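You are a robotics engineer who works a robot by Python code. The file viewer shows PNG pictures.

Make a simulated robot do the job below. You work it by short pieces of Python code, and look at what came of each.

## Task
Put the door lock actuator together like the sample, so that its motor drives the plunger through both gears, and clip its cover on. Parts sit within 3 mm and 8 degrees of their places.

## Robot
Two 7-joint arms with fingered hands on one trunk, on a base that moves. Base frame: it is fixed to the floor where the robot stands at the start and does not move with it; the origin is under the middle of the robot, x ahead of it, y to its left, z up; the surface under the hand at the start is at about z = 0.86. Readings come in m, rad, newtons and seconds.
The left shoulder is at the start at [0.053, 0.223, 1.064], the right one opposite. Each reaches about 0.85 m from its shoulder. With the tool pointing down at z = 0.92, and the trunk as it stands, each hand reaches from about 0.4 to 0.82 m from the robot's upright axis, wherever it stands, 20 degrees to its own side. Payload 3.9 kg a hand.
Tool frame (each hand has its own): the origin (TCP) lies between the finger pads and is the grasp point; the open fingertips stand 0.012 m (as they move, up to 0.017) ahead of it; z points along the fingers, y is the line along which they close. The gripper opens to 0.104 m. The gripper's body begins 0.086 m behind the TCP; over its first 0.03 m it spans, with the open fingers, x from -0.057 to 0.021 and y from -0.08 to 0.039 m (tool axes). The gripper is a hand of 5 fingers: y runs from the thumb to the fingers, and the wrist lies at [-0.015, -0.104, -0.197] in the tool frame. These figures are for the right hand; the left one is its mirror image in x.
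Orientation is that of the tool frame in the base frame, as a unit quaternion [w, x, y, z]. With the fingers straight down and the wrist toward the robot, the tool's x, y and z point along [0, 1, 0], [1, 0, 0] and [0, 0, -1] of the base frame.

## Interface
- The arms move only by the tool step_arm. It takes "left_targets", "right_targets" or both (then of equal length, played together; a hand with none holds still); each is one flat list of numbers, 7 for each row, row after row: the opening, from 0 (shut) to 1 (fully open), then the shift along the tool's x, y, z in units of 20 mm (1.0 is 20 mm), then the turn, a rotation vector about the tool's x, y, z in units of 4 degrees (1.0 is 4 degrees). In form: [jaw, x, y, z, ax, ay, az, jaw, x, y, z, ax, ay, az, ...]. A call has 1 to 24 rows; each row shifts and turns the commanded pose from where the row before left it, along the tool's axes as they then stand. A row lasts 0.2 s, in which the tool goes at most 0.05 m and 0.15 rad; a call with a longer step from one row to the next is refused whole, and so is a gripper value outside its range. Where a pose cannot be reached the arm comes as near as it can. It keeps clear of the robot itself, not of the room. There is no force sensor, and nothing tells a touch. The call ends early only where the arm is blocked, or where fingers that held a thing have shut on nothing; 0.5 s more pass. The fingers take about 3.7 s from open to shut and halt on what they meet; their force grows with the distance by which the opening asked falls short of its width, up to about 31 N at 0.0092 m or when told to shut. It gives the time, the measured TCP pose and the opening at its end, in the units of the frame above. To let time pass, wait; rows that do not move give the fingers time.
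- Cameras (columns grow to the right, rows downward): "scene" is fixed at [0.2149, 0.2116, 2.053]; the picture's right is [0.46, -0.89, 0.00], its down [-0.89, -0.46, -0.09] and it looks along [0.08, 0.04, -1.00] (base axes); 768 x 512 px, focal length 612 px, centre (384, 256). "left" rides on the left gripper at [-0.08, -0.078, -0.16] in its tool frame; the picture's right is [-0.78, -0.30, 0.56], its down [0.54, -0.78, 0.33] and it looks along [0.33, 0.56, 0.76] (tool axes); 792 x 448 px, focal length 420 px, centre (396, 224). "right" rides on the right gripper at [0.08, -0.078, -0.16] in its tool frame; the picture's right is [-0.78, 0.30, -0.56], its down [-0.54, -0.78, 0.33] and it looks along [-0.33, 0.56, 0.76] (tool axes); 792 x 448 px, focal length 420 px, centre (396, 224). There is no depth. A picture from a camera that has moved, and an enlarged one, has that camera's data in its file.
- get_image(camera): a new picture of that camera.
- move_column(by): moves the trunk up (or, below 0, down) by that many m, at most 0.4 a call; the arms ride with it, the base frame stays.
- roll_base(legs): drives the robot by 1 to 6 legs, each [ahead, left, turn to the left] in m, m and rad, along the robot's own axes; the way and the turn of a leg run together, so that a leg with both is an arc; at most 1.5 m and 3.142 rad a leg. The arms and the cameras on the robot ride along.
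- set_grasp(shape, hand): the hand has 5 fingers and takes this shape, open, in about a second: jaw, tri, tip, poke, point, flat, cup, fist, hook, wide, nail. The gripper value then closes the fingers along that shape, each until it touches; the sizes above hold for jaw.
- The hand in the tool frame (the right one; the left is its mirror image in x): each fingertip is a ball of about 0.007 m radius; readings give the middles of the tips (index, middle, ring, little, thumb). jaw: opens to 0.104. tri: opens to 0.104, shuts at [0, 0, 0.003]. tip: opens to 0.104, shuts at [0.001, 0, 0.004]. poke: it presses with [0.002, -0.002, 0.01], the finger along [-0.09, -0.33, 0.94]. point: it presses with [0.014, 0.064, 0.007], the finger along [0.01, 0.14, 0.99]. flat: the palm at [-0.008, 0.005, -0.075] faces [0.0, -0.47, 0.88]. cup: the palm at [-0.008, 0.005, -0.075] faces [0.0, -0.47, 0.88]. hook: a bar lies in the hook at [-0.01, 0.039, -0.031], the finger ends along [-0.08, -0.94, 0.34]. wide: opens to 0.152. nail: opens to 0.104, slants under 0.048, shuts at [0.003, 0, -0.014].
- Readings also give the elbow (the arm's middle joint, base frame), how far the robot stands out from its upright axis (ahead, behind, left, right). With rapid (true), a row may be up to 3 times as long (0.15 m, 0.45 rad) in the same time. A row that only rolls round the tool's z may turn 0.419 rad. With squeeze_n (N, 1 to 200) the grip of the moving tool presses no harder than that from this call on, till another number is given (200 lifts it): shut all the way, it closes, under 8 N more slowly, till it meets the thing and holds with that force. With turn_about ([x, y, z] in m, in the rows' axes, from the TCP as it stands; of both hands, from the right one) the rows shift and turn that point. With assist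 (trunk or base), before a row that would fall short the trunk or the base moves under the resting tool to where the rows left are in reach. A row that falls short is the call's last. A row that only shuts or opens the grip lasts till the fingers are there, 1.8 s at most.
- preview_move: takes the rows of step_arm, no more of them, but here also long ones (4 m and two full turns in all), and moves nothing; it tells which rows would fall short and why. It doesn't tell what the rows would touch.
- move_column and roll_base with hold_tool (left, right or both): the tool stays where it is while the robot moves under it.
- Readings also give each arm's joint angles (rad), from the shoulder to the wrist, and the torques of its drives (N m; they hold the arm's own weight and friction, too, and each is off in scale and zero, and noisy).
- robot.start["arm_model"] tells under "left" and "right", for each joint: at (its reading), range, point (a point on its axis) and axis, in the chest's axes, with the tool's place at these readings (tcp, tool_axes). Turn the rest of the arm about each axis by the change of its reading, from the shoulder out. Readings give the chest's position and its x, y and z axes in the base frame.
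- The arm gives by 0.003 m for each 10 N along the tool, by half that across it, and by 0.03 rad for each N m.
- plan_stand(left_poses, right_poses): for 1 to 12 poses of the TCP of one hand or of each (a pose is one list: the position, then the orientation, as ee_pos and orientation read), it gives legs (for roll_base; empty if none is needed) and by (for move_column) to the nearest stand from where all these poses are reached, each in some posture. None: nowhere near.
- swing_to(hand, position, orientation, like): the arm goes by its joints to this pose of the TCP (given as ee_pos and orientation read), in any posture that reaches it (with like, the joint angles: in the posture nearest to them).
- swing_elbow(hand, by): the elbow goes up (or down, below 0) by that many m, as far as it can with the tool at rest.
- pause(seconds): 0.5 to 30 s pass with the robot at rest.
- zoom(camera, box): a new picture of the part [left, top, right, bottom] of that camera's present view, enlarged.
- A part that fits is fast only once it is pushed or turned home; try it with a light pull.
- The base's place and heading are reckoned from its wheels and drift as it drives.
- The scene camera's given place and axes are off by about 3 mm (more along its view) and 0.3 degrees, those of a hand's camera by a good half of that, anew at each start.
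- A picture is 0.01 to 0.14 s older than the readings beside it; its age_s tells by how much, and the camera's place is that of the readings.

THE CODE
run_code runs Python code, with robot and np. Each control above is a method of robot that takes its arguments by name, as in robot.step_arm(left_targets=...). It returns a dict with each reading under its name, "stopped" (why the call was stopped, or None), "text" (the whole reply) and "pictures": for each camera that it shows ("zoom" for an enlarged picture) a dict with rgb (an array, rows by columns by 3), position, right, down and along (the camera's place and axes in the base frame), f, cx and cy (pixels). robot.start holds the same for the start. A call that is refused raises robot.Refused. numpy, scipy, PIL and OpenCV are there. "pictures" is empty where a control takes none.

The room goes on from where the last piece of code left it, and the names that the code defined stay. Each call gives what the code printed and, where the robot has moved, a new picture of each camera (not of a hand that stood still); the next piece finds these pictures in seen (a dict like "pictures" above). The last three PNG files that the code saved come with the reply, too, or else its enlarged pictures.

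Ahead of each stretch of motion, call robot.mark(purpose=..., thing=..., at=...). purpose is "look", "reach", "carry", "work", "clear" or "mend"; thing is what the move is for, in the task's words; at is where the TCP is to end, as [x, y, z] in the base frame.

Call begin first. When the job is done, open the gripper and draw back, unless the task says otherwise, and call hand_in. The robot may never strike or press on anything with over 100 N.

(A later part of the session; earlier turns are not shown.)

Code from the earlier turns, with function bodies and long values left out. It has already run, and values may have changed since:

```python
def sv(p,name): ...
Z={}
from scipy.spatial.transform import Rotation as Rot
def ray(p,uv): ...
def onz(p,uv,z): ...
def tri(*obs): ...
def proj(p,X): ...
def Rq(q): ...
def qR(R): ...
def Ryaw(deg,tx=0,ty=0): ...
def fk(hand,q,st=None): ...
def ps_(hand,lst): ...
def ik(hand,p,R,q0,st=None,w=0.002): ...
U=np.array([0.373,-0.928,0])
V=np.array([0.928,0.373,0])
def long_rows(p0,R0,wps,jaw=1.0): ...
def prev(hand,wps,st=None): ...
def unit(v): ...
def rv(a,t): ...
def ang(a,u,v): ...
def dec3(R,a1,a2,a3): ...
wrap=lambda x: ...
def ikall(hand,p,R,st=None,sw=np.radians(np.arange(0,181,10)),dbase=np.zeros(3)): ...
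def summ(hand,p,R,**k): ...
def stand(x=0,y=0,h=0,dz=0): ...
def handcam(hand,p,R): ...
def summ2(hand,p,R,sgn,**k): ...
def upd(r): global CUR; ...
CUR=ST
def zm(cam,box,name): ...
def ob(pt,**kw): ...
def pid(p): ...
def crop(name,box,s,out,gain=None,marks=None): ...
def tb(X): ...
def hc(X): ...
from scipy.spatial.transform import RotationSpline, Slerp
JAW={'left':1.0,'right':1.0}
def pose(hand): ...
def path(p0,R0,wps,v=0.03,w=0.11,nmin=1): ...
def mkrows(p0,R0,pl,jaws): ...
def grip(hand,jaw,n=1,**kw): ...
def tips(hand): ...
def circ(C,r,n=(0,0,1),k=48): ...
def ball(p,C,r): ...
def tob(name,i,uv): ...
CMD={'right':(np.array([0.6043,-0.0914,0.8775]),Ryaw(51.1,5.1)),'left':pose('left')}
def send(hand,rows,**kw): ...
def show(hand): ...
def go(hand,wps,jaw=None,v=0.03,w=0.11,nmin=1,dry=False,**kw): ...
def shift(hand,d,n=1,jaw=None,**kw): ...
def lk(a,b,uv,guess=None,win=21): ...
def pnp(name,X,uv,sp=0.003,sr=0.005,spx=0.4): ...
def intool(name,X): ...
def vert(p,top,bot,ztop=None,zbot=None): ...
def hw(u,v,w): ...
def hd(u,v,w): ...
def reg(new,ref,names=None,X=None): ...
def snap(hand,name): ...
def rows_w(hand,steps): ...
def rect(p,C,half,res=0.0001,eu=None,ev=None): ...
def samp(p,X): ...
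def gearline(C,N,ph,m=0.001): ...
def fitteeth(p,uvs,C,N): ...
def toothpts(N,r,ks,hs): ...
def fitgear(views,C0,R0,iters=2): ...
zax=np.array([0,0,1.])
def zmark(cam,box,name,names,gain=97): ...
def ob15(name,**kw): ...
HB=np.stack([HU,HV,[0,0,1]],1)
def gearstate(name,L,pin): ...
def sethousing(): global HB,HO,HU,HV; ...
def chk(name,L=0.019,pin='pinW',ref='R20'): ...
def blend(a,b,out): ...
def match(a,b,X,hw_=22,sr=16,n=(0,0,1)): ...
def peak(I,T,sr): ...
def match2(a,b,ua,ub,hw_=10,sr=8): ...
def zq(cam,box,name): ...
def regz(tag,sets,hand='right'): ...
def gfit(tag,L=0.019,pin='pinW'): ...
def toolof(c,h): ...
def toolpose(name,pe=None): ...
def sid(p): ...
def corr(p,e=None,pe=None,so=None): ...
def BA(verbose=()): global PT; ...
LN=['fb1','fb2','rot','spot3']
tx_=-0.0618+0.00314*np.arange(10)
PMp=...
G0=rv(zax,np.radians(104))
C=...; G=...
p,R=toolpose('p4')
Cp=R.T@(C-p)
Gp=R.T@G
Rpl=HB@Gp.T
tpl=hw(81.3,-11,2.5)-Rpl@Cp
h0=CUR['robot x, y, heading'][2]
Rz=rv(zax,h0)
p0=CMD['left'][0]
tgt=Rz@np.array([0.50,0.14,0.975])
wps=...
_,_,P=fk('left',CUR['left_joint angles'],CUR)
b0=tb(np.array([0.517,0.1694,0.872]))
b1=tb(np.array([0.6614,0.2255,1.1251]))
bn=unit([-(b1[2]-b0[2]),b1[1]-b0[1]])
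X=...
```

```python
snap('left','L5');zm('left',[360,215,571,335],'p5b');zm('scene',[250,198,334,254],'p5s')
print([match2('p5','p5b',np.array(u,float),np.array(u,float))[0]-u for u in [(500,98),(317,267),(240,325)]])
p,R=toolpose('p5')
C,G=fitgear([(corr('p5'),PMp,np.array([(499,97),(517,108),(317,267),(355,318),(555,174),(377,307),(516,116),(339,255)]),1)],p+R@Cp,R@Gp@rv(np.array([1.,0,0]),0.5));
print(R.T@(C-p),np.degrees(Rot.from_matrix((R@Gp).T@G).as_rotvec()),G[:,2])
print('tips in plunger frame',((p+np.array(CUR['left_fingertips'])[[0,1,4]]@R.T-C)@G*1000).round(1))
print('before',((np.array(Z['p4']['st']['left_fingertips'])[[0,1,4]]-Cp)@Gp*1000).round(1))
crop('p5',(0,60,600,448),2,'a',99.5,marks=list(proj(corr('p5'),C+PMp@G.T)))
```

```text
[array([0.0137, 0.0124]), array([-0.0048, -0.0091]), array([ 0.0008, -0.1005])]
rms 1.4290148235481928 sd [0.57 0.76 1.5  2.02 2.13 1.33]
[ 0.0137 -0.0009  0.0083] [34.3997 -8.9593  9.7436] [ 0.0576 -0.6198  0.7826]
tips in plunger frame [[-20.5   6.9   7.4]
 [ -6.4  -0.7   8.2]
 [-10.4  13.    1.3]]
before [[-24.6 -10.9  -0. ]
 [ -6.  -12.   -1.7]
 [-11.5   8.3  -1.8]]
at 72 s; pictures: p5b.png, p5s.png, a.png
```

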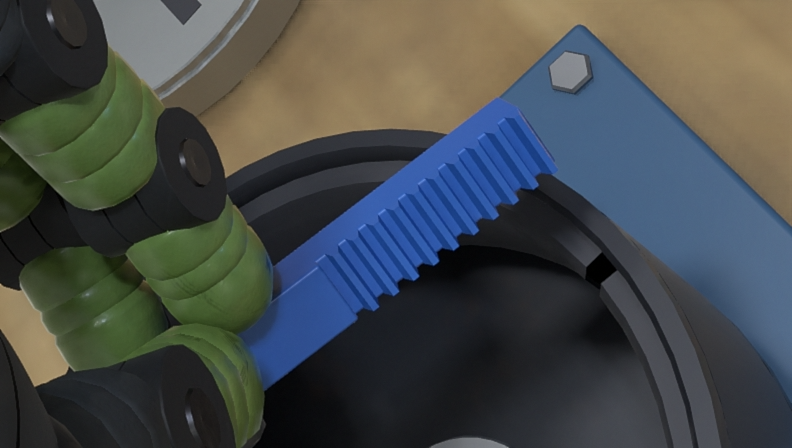

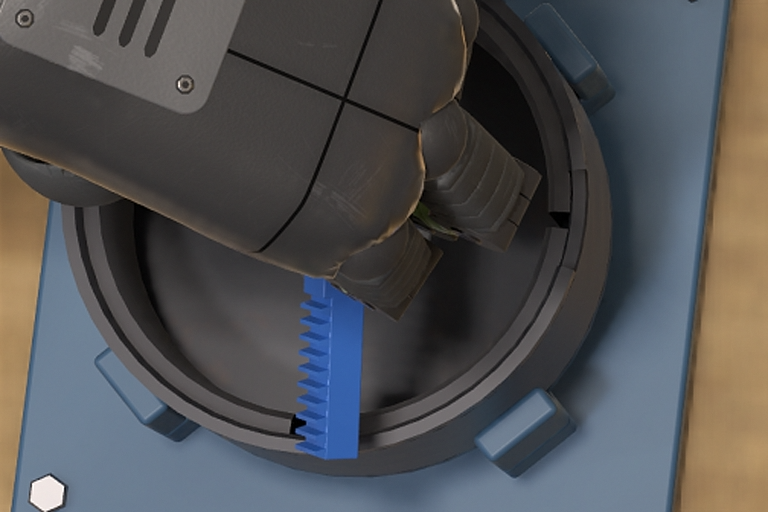

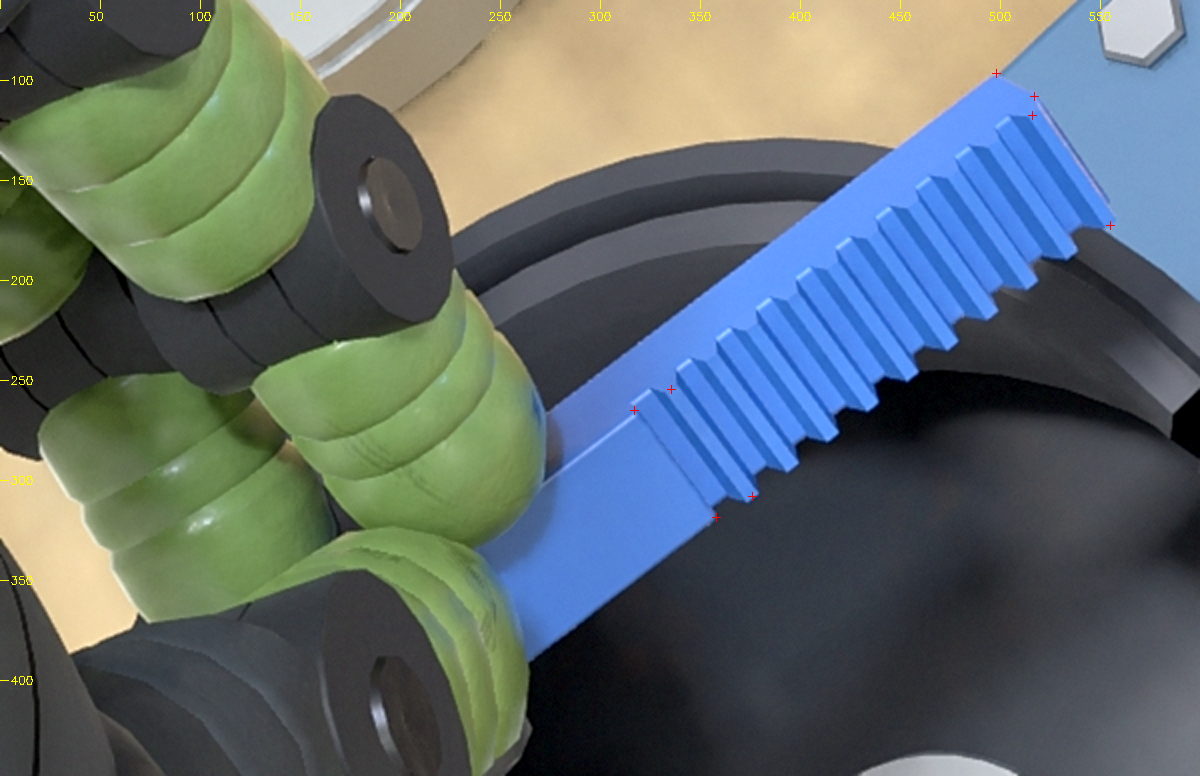

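```python
C,G=fitgear([(corr('p5'),PMp,np.array([(499,97),(517,108),(317,267),(355,318),(555,174),(377,307),(516,116),(339,255)]),1),(corr('p5s'),PMp[[0,1,4,6]],np.array([(358,458),(327,458),(297,445),(319,452)]),2)],C,G)
print(R.T@(C-p),np.degrees(Rot.from_matrix((R@Gp).T@G).as_rotvec()),G[:,2],G[:,0])
print('tips in plunger frame',((p+np.array(CUR['left_fingertips'])[[0,1,4]]@R.T-C)@G*1000).round(1))
body=np.vstack([[[-0.063,y,z] for y in(-.0044,.0052) for z in (0,-.009)],circ([0,0,-.009],.007)]);low=(C+body@G.T-p)[:,2];print('lowest',low[:4].min(),low[4:].min())
p0,R0=CMD['left']
for (u_,v_,y_) in [(-0.19,0.33,-83),(-0.19,0.33,-60),(-0.455,0.35,-30)]:
    t=u_*U+v_*V+[0,0,0.885];print(t,end='');summ('left',t,Ryaw(y_,-4),st=CUR)
    go('left',[(p0+(t-p0)*[0.7,0.7,0.2],Ryaw((y_-83)/2,-4)),(t,Ryaw(y_,-4))],dry=True)
```

```text
rms 1.781240557162884 sd [0.4  0.52 1.02 1.86 1.69 1.11]
[ 0.0138 -0.0007  0.0087] [34.8294 -8.6214  9.4571] [ 0.0638 -0.6238  0.779 ] [0.9092 0.3582 0.2124]
tips in plunger frame [[-20.6   7.2   7.5]
 [ -6.4  -0.3   8.4]
 [-10.4  13.4   1.3]]
lowest -0.03166252033243244 -0.020066577319377776
[0.2354 0.2994 0.885 ]    sw [40, 50, 60, 70, 80, 90, 100, 110, 120] best 80 [ 1.56  0.7  -1.34  1.86  2.11 -1.36 -1.06] 0.65 [-0.05  0.52  1.03]
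   q2>90 sw [110, 120] best 110 [-1.06  2.48  1.13  1.86  2.52 -1.03 -1.37] 0.08 [-0.04  0.51  1.15]
8 rows; every row is in reach
left fingertips at the last pose, as now bent (base frame): [[0.229, 0.293, 0.884], [0.245, 0.293, 0.883], [0.26, 0.31, 0.951], [0.272, 0.314, 0.956], [0.235, 0.305, 0.884]]
[0.2354 0.2994 0.885 ]    sw [30, 40, 50, 60, 70, 80, 90, 100, 110, 120, 130] best 60 [ 1.18  0.69 -0.87  2.04  1.73 -1.44 -0.56] 0.47 [-0.07  0.5   0.94]
   q2>90 sw [110, 120, 130] best 110 [-1.    2.37  1.08  2.04  2.35 -0.75 -0.94] 0.15 [-0.08  0.51  1.16]
8 rows; every row is in reach
left fingertips at the last pose, as now bent (base frame): [[0.232, 0.291, 0.884], [0.247, 0.297, 0.883], [0.254, 0.318, 0.951], [0.263, 0.326, 0.956], [0.232, 0.304, 0.884]]
[0.1551 0.5528 0.885 ]    sw [20, 30, 40, 50, 60, 70, 80, 90, 100, 110] best 80 [ 1.39  1.22 -1.13  1.65  2.02 -1.25 -0.91] 0.76 [-0.22  0.51  1.03]
   q2>90 sw [100, 110, 120] best 110 [-0.77  2.    0.73  1.65  2.5  -0.94 -1.19] 0.37 [-0.21  0.5   1.14]
10 rows; every row is in reach
left fingertips at the last pose, as now bent (base frame): [[0.156, 0.543, 0.884], [0.166, 0.556, 0.883], [0.162, 0.578, 0.951], [0.165, 0.589, 0.956], [0.15, 0.554, 0.884]]
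at 72 s; pictures: scene
```

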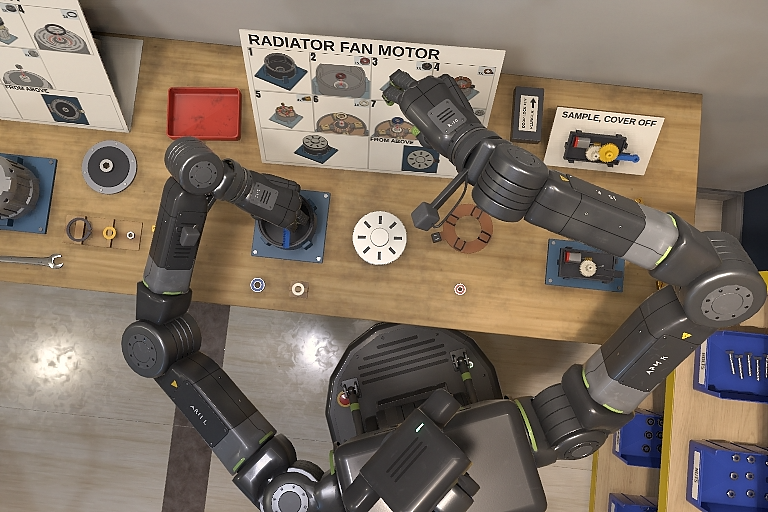

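```python
Cq=R.T@(C-p);Gq=R.T@G
ax_=unit(G[:,0]*[1,1,0]);ay_=np.cross(zax,ax_)
R1_=rv(zax,np.radians(-8))@rv(ax_,np.radians(-10))@rv(ay_,np.radians(10))@R0
print((R1_@Gq)[:,0],(R1_@Gq)[:,2],R1_[:,2])
low=((Cq+body@Gq.T)@R1_.T)[:,2];print(low[:4].min(),low[4:].min())
t=-0.185*U+0.337*V+[0,0,0.8615-low.min()-0.0015];print(t)
Rm_=Slerp([0,1],Rot.from_matrix([R0,R1_]))([0.5,0.95]).as_matrix()
wps=[(p0+(t-p0)*[0.68,0.68,0.17],Rm_[0]),(p0+(t-p0)*[0.98,0.98,0.7],Rm_[1]),(t,R1_)]
summ('left',t,R1_,st=CUR)
pl=path(p0,R0,wps,0.035);txt=robot.preview_move(left_targets=sum(mkrows(p0,R0,pl,[0]*len(pl)),[]))['text'];print(len(pl),txt)
if txt.startswith('every'):
    robot.mark(purpose='mend',thing='plunger',at=t.tolist())
    go('left',wps,v=0.035)
    snap('left','L6');zm('left',[360,215,571,335],'p6');zm('scene',[305,255,401,319],'p6s');
```

```text
[0.9714 0.2351 0.0347] [ 0.0768 -0.4487  0.8904] [-0.13   -0.2745 -0.9528]
-0.02236995120403973 -0.021371183311535116
[0.2437 0.2974 0.8824]
    sw [40, 50, 60, 70, 80, 90, 100, 110] best 80 [ 1.52  0.59 -1.37  1.6   2.34 -1.53 -1.27] 0.48 [-0.01  0.51  1.02]
8 every row is in reach
left fingertips at the last pose, as now bent (base frame): [[0.236, 0.292, 0.883], [0.252, 0.289, 0.881], [0.278, 0.317, 0.942], [0.291, 0.319, 0.944], [0.244, 0.303, 0.88]]
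t 73.8 left [0.245  0.2962 0.8848] cmd [0.2437 0.2974 0.8824] err mm [ 1.3 -1.2  2.4] rot mrad [-0. -4. -0.] w 0.0027 
 q [1.319, 0.517, -1.058, 1.613, 2.159, -1.682, -1.129] elbow [-0.0047, 0.4903, 0.9588] 
 tq [15.0, -0.72, 6.05, 2.11, 1.08, 0.35, -0.01] 
 tips [[-0.0081, 0.004, 0.0032], [0.0091, 0.0071, 0.0041], [0.0249, -0.0039, -0.0646], [0.0368, -0.0061, -0.0695], [-0.0007, -0.0062, 0.0025]] chest [0.0114, 0.0089, 1.0708]
at 74 s; pictures: scene, left, p6.png, p6s.png
```

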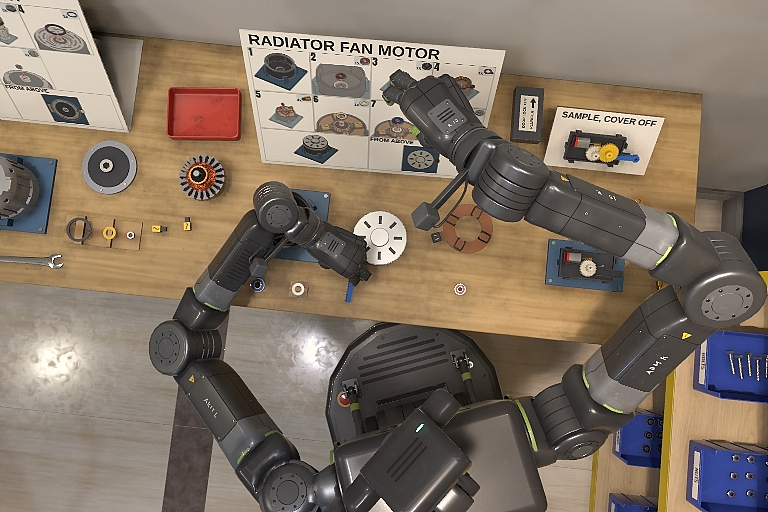

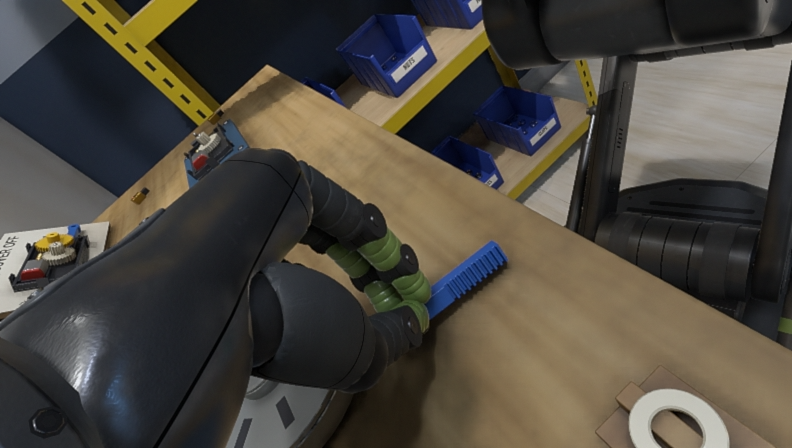

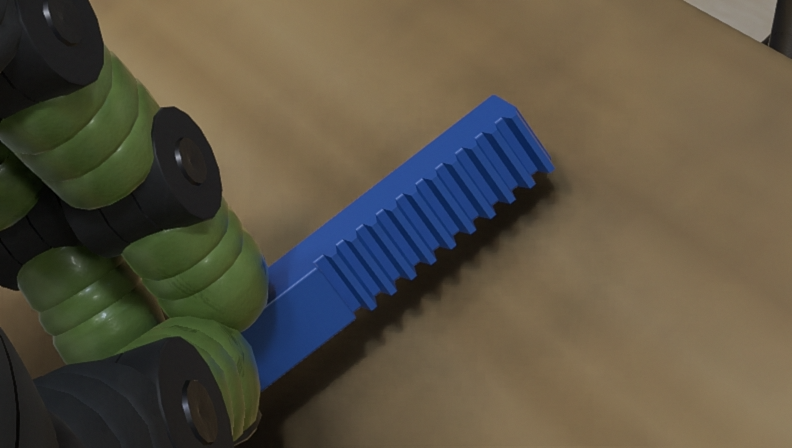

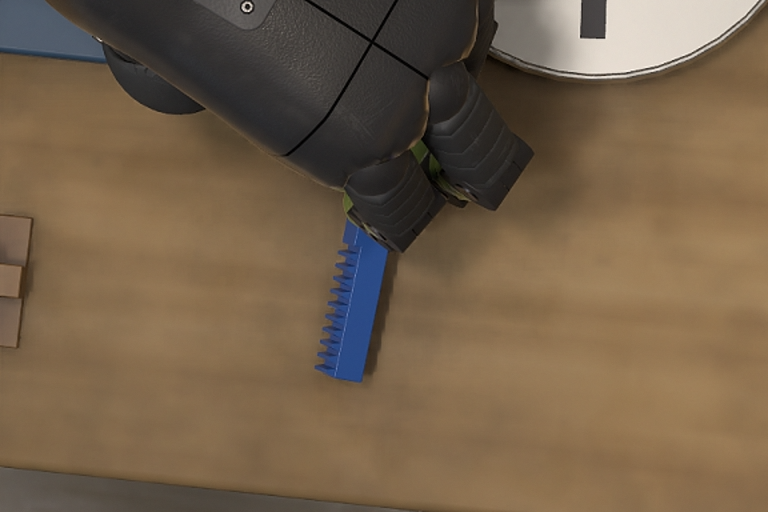

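```python
send('left',[[0.14,0,0,0,0,0,0]])
go('left',[(CMD['left'][0]+[-0.002,-0.003,0.012],Ryaw(-80))],jaw=0.35)
r=upd(robot.set_grasp(shape='nail',hand='left'));JAW['left']=1.0;show('left')
snap('left','L7');zm('left',[360,255,571,375],'p7');zm('scene',[305,255,401,319],'p7s');
```

```text
t 76.2 left [0.2431 0.2925 0.8958] cmd [0.2417 0.2944 0.8944] err mm [ 1.4 -1.9  1.4] rot mrad [ 2. -2. -0.] w 0.035 
 q [1.419, 0.609, -1.094, 1.897, 1.922, -1.51, -0.848] elbow [-0.0242, 0.5115, 0.9927] 
 tq [13.62, 0.09, 5.74, 0.59, 0.66, 0.63, 0.02] 
 tips [[-0.0096, 0.0256, 0.0041], [0.0083, 0.0244, 0.004], [0.0247, -0.0071, -0.0565], [0.0355, -0.0072, -0.0625], [0.0, -0.0248, 0.0027]] chest [0.0119, 0.0094, 1.0703]
t 77.1 left [0.243  0.2925 0.8957] cmd [0.2417 0.2944 0.8944] err mm [ 1.3 -1.9  1.3] rot mrad [-2. -2. -0.] w 0.0907 
 q [1.417, 0.609, -1.094, 1.897, 1.922, -1.508, -0.848] elbow [-0.0265, 0.5087, 0.9909] 
 tq [13.26, -0.42, 6.0, 0.65, 0.71, 0.6, -0.04] 
 tips [[-0.0003, 0.0582, 0.0027], [0.0099, -0.0044, -0.0432], [0.0247, -0.0071, -0.0565], [0.0355, -0.0072, -0.0625], [0.0005, -0.0585, 0.0019]] chest [0.0119, 0.0096, 1.0703]
at 80 s; pictures: scene, left, p7.png, p7s.png
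```

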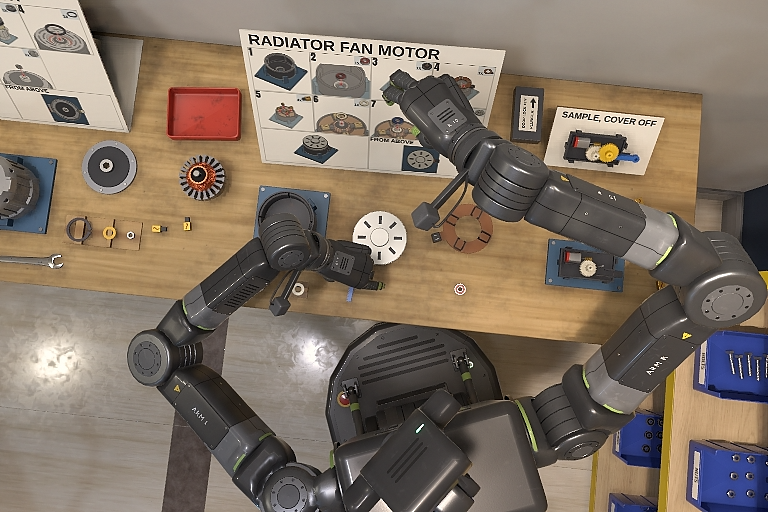

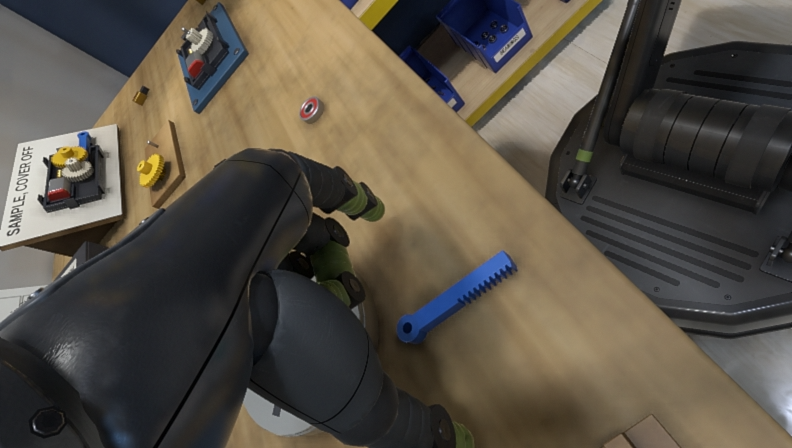

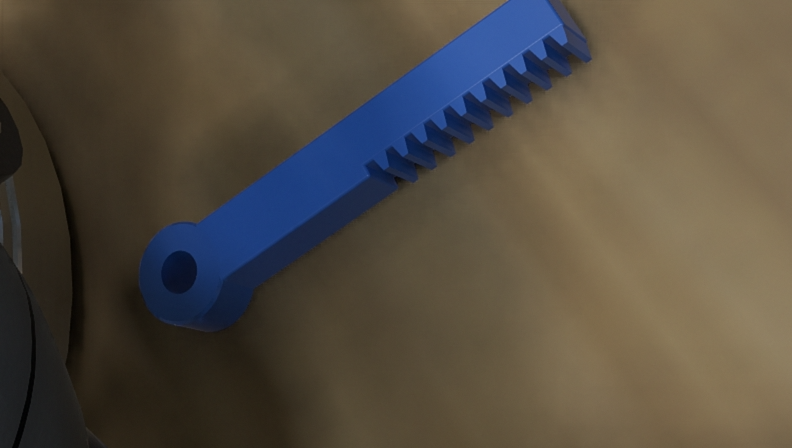

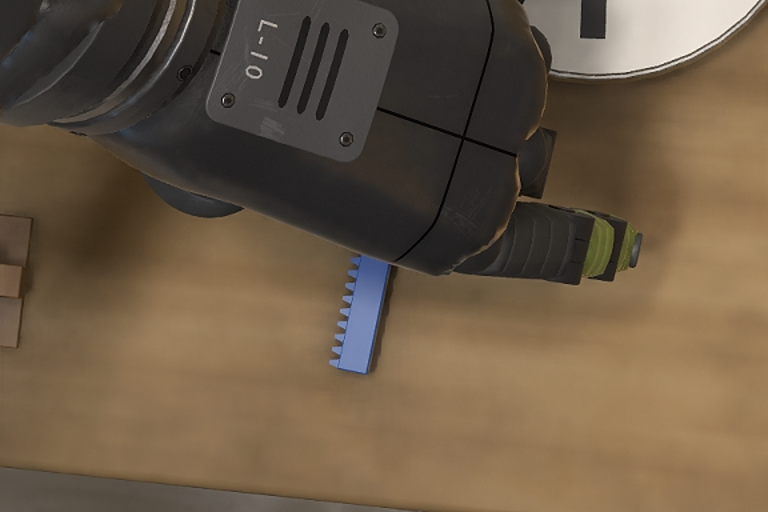

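```python
print('disc',tri((corr('L5'),(381,187)),(corr('S0scene'),(379.5,238))))
A=corr('p7');zt=0.8702
e_=onz(A,(179,271),zt);n1=onz(A,(200,225),zt);b_=onz(A,(508,1),zt);print(e_,np.degrees(np.arctan2(*(n1-b_)[1::-1])),onz(A,(563,24),zt))
B=corr('p7s');s1=onz(B,(367,373),zt);s2=onz(B,(390,266),zt);print(s1,np.degrees(np.arctan2(*(s2-s1)[1::-1])),onz(B,(337,368),zt))
pd=unit(unit(n1-b_)+unit(s2-s1));yw=np.degrees(np.arctan2(pd[1],pd[0]))-90;print(yw)
p,R=toolpose('p7');OFF=p-CMD['left'][0];print(OFF)
g=e_-0.0165*pd;Rn=Ryaw(yw)
t=g-OFF-Rn@[-0.002,0,0];t[2]=0.8865;print(t)
go('left',[(t,Rn)],jaw=0.2)
snap('left','L8');zm('left',[330,240,541,360],'p8');crop('p8',(0,0,792,448),1.5,'p8',99)
```

```text
disc (array([0.3332, 0.2796, 0.886 ]), [np.float64(0.8), np.float64(0.8)])
[0.257  0.2957 0.8702] 15.866000599389858 [0.196  0.2818 0.8702]
[0.1989 0.2735 0.8702] 14.977158222468308 [0.1967 0.2805 0.8702]
-74.57842058907092
[ 0.0002 -0.0015  0.0016]
[0.2429 0.2933 0.8865]
t 85.0 left [0.2457 0.2922 0.8871] cmd [0.2429 0.2933 0.8865] err mm [ 2.8 -1.1  0.6] rot mrad [-4. -1. -6.] w 0.0247 
 q [1.396, 0.634, -1.098, 1.93, 1.88, -1.456, -0.775] elbow [-0.0342, 0.5092, 0.9871] 
 tq [13.39, -0.41, 6.15, 0.75, 0.66, 0.64, -0.03] 
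 tips [[-0.0016, 0.018, -0.0142], [0.0088, -0.005, -0.0472], [0.0247, -0.0071, -0.0565], [0.0358, -0.0094, -0.0614], [-0.0025, -0.0198, -0.014]] chest [0.0119, 0.0095, 1.0703]
at 85 s; pictures: scene, left, p8.png
```

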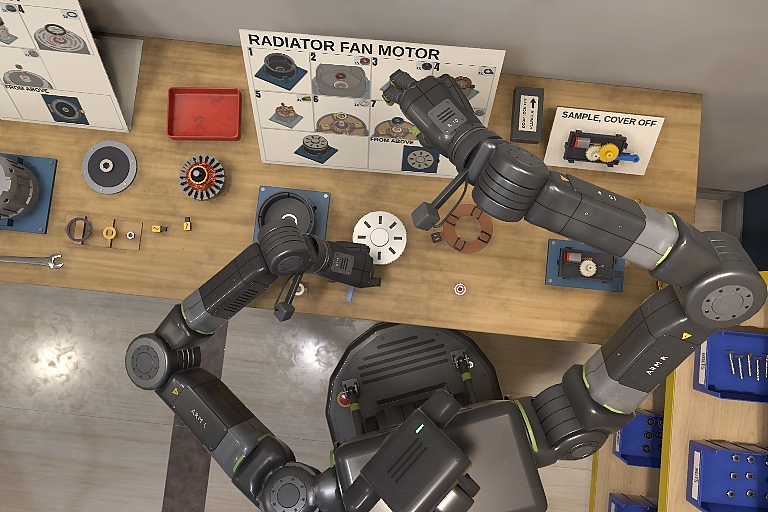

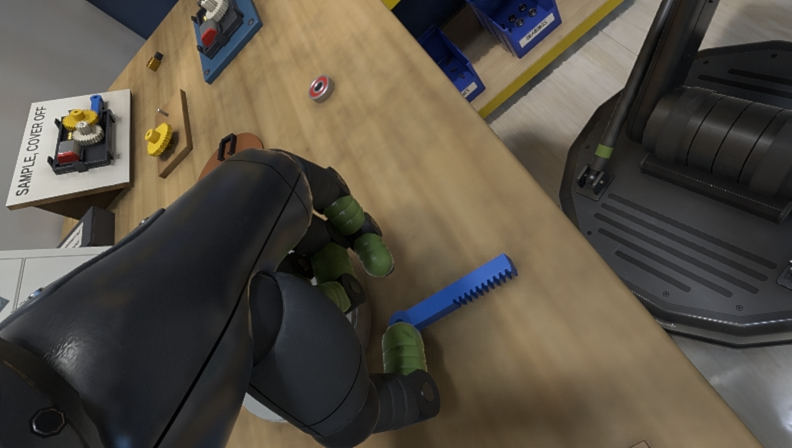

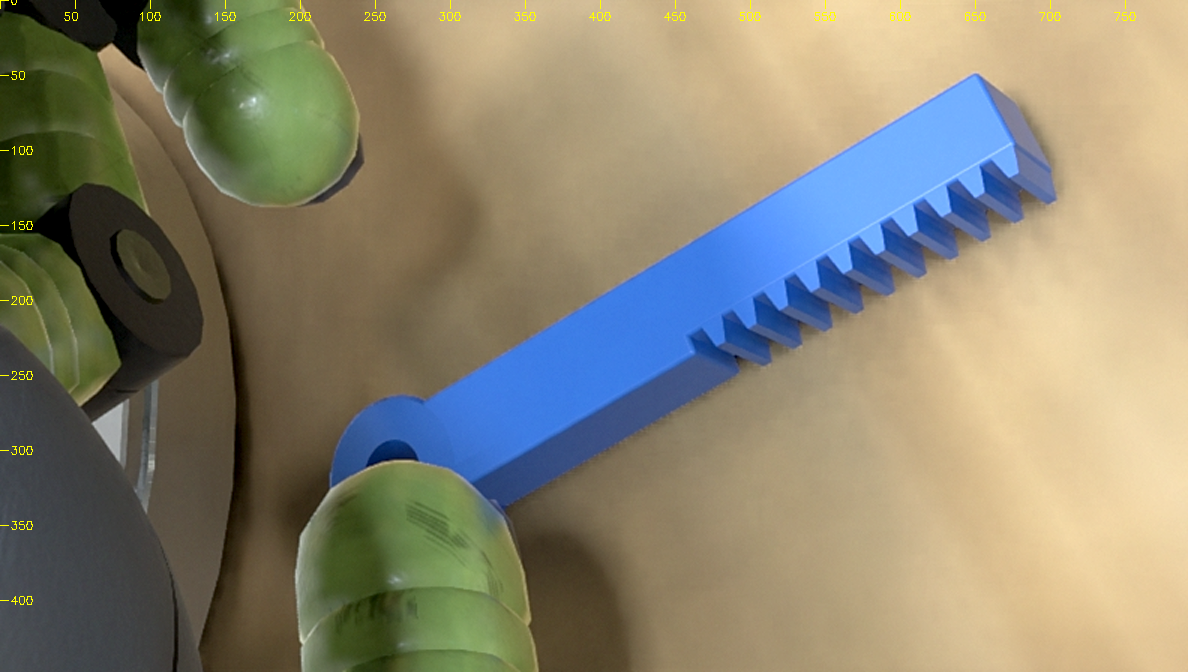

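```python
A=corr('p8');e1=onz(A,np.array((977,73))/1.5,zt);n1=onz(A,np.array((424,401))/1.5,zt);t0=onz(A,np.array((694,352))/1.5,zt)
pd=unit(n1-e1);pn=np.cross(zax,pd);e_=(e1+0.063*pd+0.0043*pn+t0+0.0309*pd-0.0043*pn)/2;print(e_,np.degrees(np.arctan2(pd[1],pd[0])))
p,R=toolpose('p8');print(p-CMD['left'][0],np.degrees(np.arctan2(R[1,0],R[0,0])))
g=e_-0.0145*pd;g[2]=zt-0.009+0.0052
tm=p+R@[-0.0025,-0.0008,-0.014];d=g-tm;print(d)
t=CMD['left'][0]+d;print(t)
robot.mark(purpose='mend',thing='plunger',at=t.tolist())
go('left',[(t+[0,0,0.012],Rn),(t,Rn)],v=0.01)
send('left',[[0,0,0,0,0,0,0]],squeeze_n=5);show('left')
snap('left','L9');zm('left',[330,205,541,325],'p9');crop('p9',(0,0,792,448),1.5,'p9',99)
```

```text
[0.2595 0.2945 0.8702] 15.175505369491086
[ 0.0021 -0.0026  0.0014] 15.044544552501879
[ 0.0032 -0.0003 -0.0355]
[0.246  0.2931 0.851 ]
t 86.6 left [0.2457 0.2916 0.8516] cmd [0.246  0.2931 0.851 ] err mm [-0.3 -1.5  0.6] rot mrad [-4. -1. -6.] w 0.022 
 q [1.33, 0.634, -1.129, 1.922, 1.817, -1.415, -0.82] elbow [-0.0369, 0.5022, 0.9678] 
 tq [12.17, 0.14, 5.21, 1.4, 0.5, 0.46, -0.1] 
 tips [[-0.0023, 0.0182, -0.0138], [0.0088, -0.005, -0.0472], [0.0244, -0.0075, -0.0549], [0.0369, -0.0079, -0.0609], [-0.0023, -0.0194, -0.0152]] chest [0.0118, 0.0094, 1.0704]
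t 88.3 left [0.2459 0.2915 0.8519] cmd [0.246  0.2931 0.851 ] err mm [-0.1 -1.6  0.9] rot mrad [-6. -1. -6.] w 0.0054 
 q [1.33, 0.634, -1.129, 1.92, 1.817, -1.415, -0.82] elbow [-0.0369, 0.5022, 0.9678] 
 tq [12.26, 0.04, 4.77, 0.92, 0.38, 0.03, -0.07] 
 tips [[-0.0037, 0.008, -0.0144], [0.0086, -0.0027, -0.0517], [0.0251, -0.0074, -0.0598], [0.0357, -0.0081, -0.0662], [-0.0039, -0.0121, -0.0163]] chest [0.0119, 0.0092, 1.0703]
at 88 s; pictures: scene, left, p9.png
```

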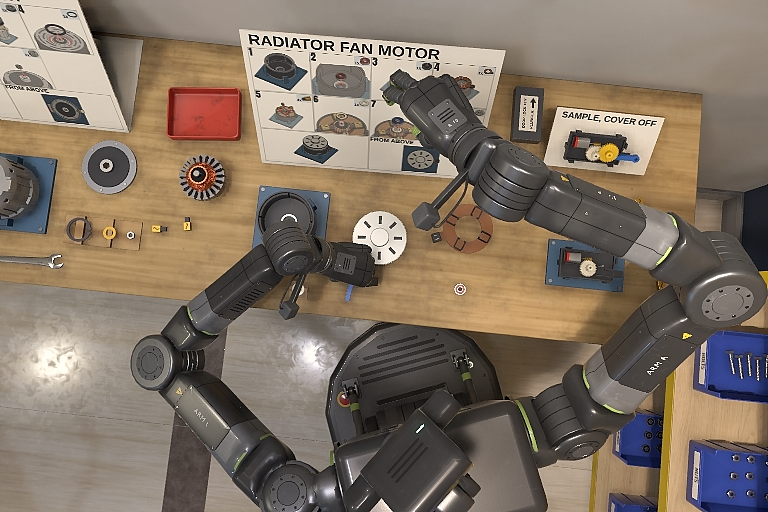

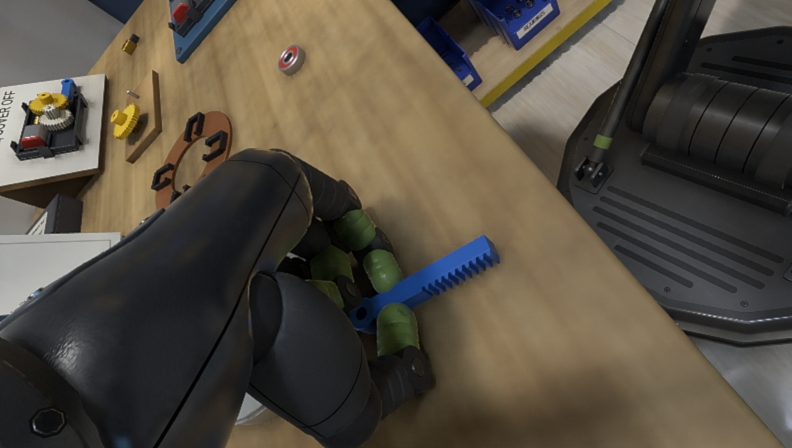

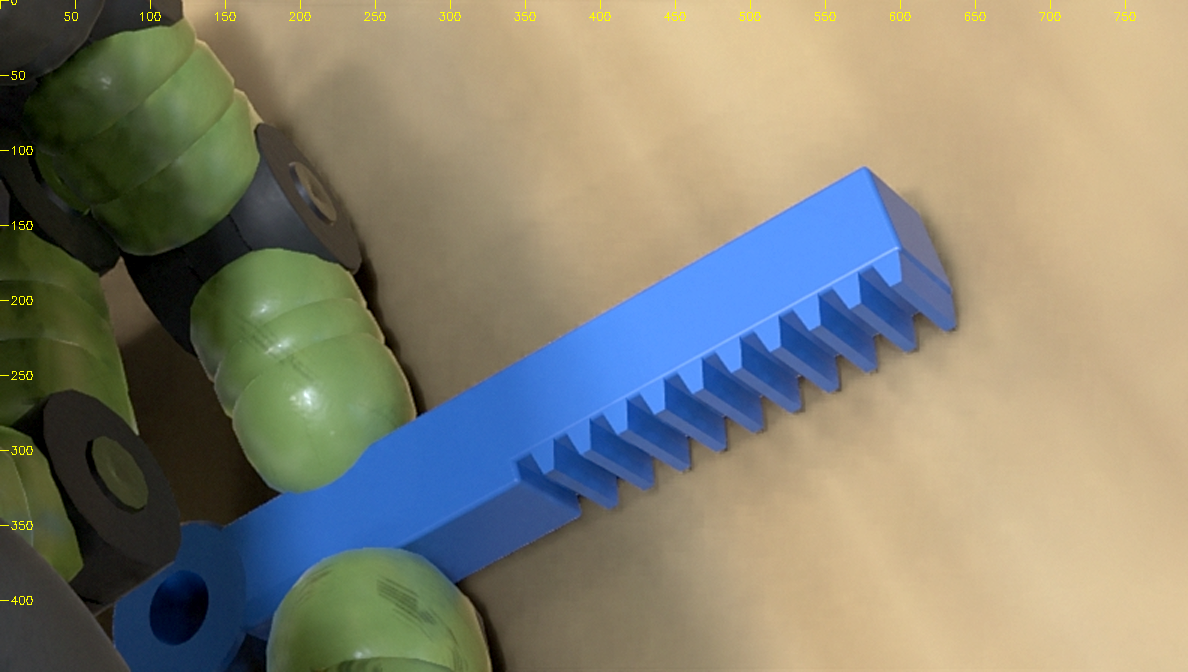

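```python
robot.mark(purpose='carry',thing='plunger',at=hw(69,-11,-15).tolist())
shift('left',[0,0,0.024],3)
snap('left','L10');zm('left',[330,205,541,325],'p10');blend('p9','p10','a')
```

```text
t 89.4 left [0.2461 0.2911 0.877 ] cmd [0.246  0.2931 0.875 ] err mm [ 0.1 -2.   2. ] rot mrad [-4. -1. -6.] w 0.0048 
 q [1.384, 0.632, -1.122, 1.923, 1.862, -1.433, -0.794] elbow [-0.0321, 0.5098, 0.982] 
 tq [13.95, -0.99, 5.97, 0.78, 0.74, 0.54, 0.02] 
 tips [[-0.0044, 0.0073, -0.0123], [0.0091, -0.0017, -0.0563], [0.0244, -0.0047, -0.0641], [0.0364, -0.0058, -0.0692], [-0.0023, -0.0113, -0.0154]] chest [0.0118, 0.0095, 1.0707]
at 89 s; pictures: scene, left, p10.png, a.png
```

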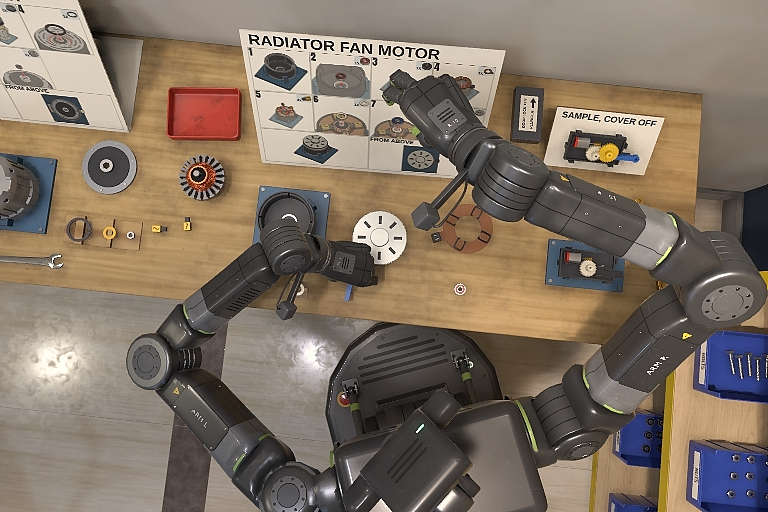

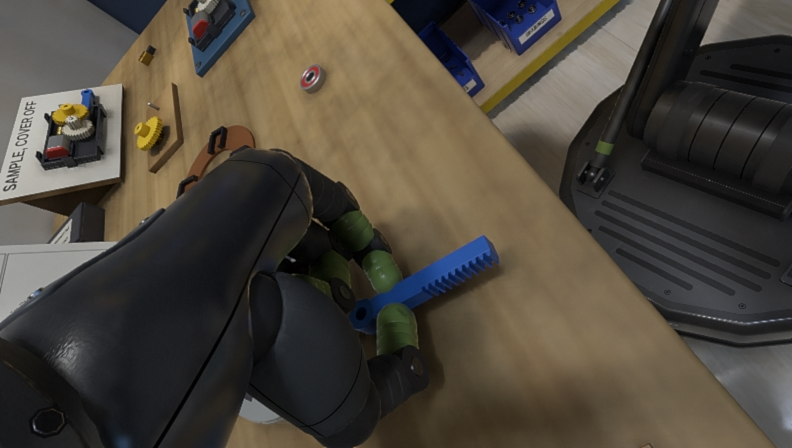

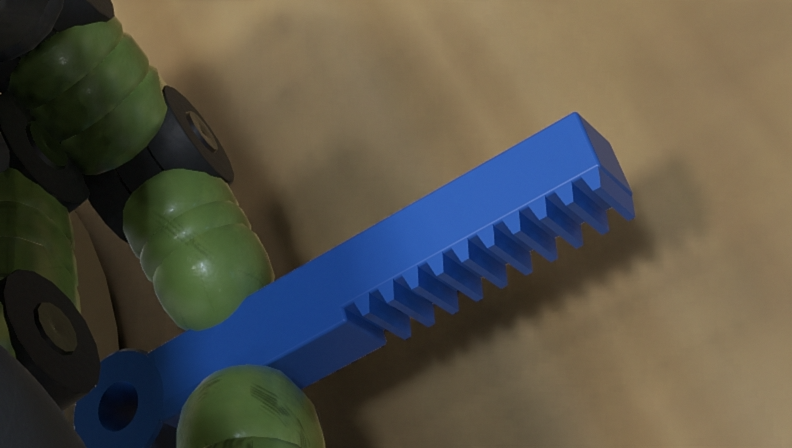

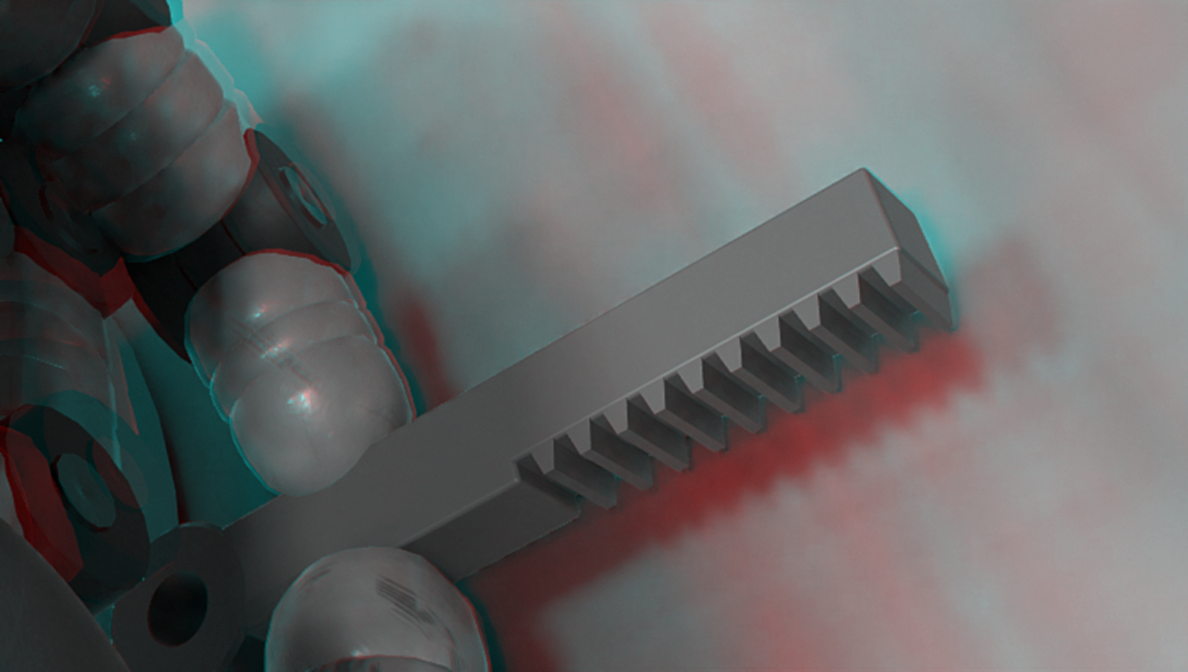

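```python
print('fan hub',tri((corr('L5'),(486,359)),(corr('L1'),(775,276))),'rim notch',tri((corr('p5'),(600,270)),(corr('p5s'),(297,425))))
p0=CMD['left'][0];tgt=Rz@np.array([0.48,0.10,0.965])
wps=[(p0+(tgt-p0)*[0.15,0.15,0.6],Ryaw(-77)),(tgt,Ryaw(np.degrees(h0)-127))]
go('left',wps,dry=True)
go('left',wps)
_,_,P=fk('left',CUR['left_joint angles'],CUR)
for n,X in [('elbow',P[3]),('fore',P[4]),('wrist',P[5])]:
    r_=np.hypot(X[0],X[1]);print(n,X,r_,'board dist',bn@[r_-b0[1],X[2]-b0[2]])
zq('left',[330,205,541,325],'p11');blend('p10','p11','a')
```

```text
fan hub (array([0.2796, 0.4494, 0.8951]), [np.float64(0.34), np.float64(0.34)]) rim notch (array([0.2368, 0.4312, 0.931 ]), [np.float64(0.6), np.float64(0.6)])
7 rows; every row is in reach
left fingertips at the last pose, as now bent (base frame): [[0.288, 0.386, 0.979], [0.3, 0.397, 1.024], [0.316, 0.401, 1.031], [0.328, 0.403, 1.036], [0.289, 0.406, 0.982]]
t 91.2 left [0.2922 0.3912 0.9664] cmd [0.2902 0.3952 0.965 ] err mm [ 2.  -4.   1.4] rot mrad [ 2.  0. -4.] w 0.0048 
 q [1.609, 0.49, -1.054, 1.382, 2.026, -1.812, -1.175] elbow [0.0187, 0.5023, 1.043] 
 tq [16.59, -0.63, 5.25, 1.15, 0.74, 0.42, 0.07] 
 tips [[-0.0044, 0.0073, -0.0123], [0.0091, -0.0017, -0.0563], [0.0244, -0.0047, -0.0641], [0.0364, -0.0058, -0.0692], [-0.0023, -0.0113, -0.0154]] chest [0.0124, 0.0099, 1.07]
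elbow [0.0208 0.5013 1.0423] 0.5016927040602479 board dist 0.12409046982852215
fore [0.1118 0.5124 1.0792] 0.5244318288660708 board dist 0.12400143160556801
wrist [0.2977 0.4949 1.1655] 0.5775189827298229 board dist 0.12374117943993283
at 91 s; pictures: scene, left, a.png
```

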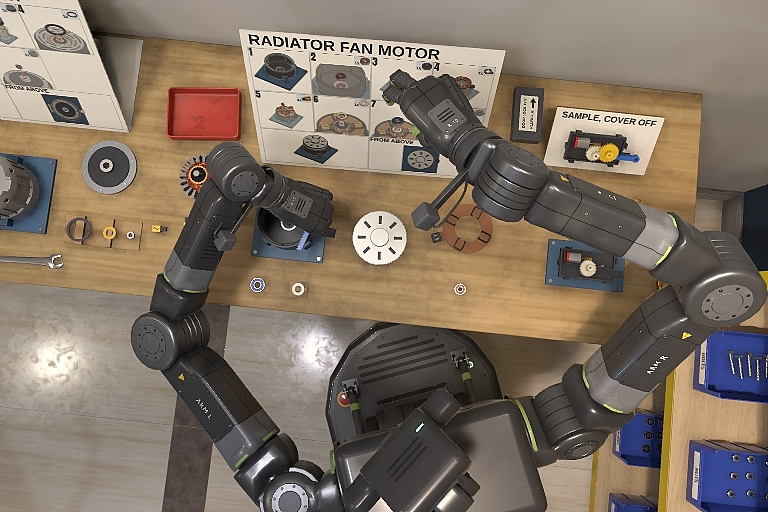

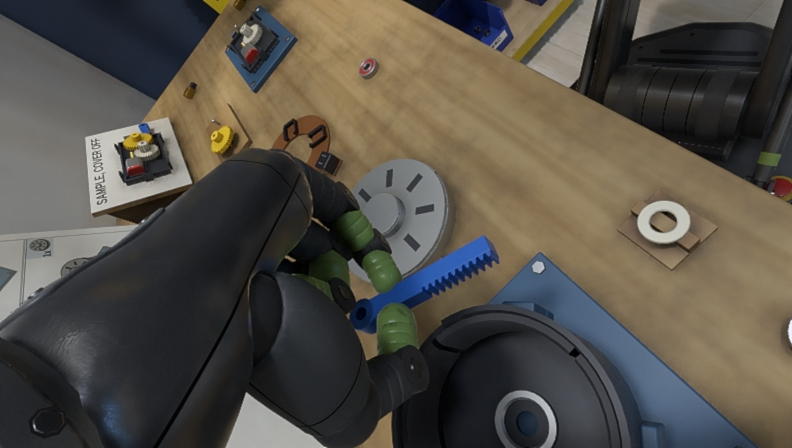

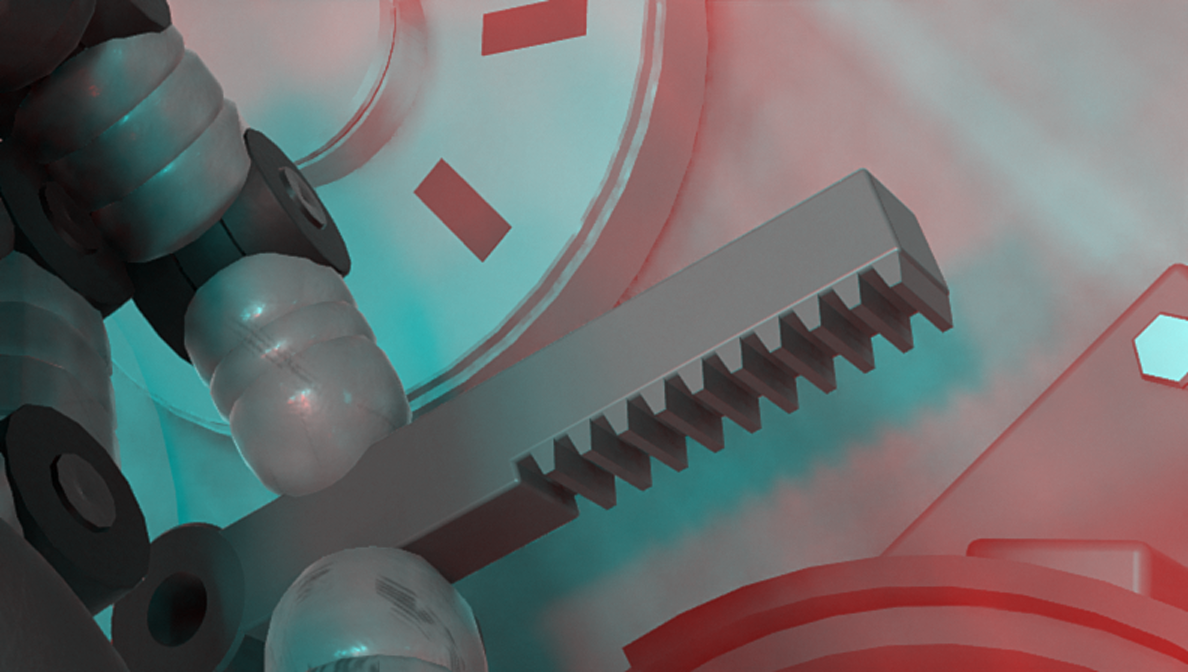

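```python
hb=CUR['robot x, y, heading'];old=dict(CMD)
r=upd(robot.roll_base(legs=[[0,0,-1.04]]));ha=CUR['robot x, y, heading'];print(r['stopped'],ha)
D=rv(zax,ha[2]-hb[2])
for h in ('left','right'):
    CMD[h]=(D@(old[h][0]-[hb[0],hb[1],0])+[ha[0],ha[1],0],D@old[h][1])
show('left');show('right')
snap('left','L12');zq('left',[330,205,541,325],'p12');blend('p10','p12','a')
print({n:proj(corr('L12'),PT[n]).round().tolist() for n in ('boltFL','boltFR','boltNL','boltNR','h_FL','h_NR','pinY','h_tgN')})
```

```text
None [0.0013, 0.0006, -0.298]
t 94.3 left [ 0.4873 -0.0445  0.9661] cmd [ 0.4918 -0.046   0.965 ] err mm [-4.5  1.5  1.1] rot mrad [-2. -4.  1.] w 0.004 
 q [1.609, 0.49, -1.056, 1.384, 2.025, -1.81, -1.173] elbow [0.4396, 0.2445, 1.0422] 
 tq [15.76, -0.7, 5.48, 0.98, 0.91, 0.46, -0.03] 
 tips [[-0.004, 0.0088, -0.0143], [0.0091, -0.0017, -0.0563], [0.0244, -0.0047, -0.0641], [0.0364, -0.0058, -0.0692], [-0.0028, -0.0123, -0.0134]] chest [0.0146, -0.0049, 1.0714]
t 94.3 right [ 0.5089 -0.2469  1.2104] cmd [ 0.5105 -0.2506  1.2098] err mm [-1.6  3.7  0.6] rot mrad [ 0. -1.  6.] w 0.0419 
 q [2.628, 0.63, -1.878, 1.649, 1.655, -0.948, 0.768] elbow [0.1002, -0.4481, 1.2782] 
 tq [12.49, -3.46, 6.86, -5.02, -0.6, 0.72, -0.11] 
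 tips [[0.0093, 0.0283, 0.0042], [-0.0096, 0.0281, 0.0048], [-0.0249, -0.0073, -0.055], [-0.0358, -0.0073, -0.0624], [0.0002, -0.0277, 0.0034]] chest [0.0146, -0.0049, 1.0714]
{'boltFL': [516.0, 324.0], 'boltFR': [347.0, 360.0], 'boltNL': [493.0, 216.0], 'boltNR': [343.0, 268.0], 'h_FL': [487.0, 312.0], 'h_NR': [351.0, 272.0], 'pinY': [369.0, 291.0], 'h_tgN': [340.0, 291.0]}
at 94 s; pictures: scene, right, left, a.png
```

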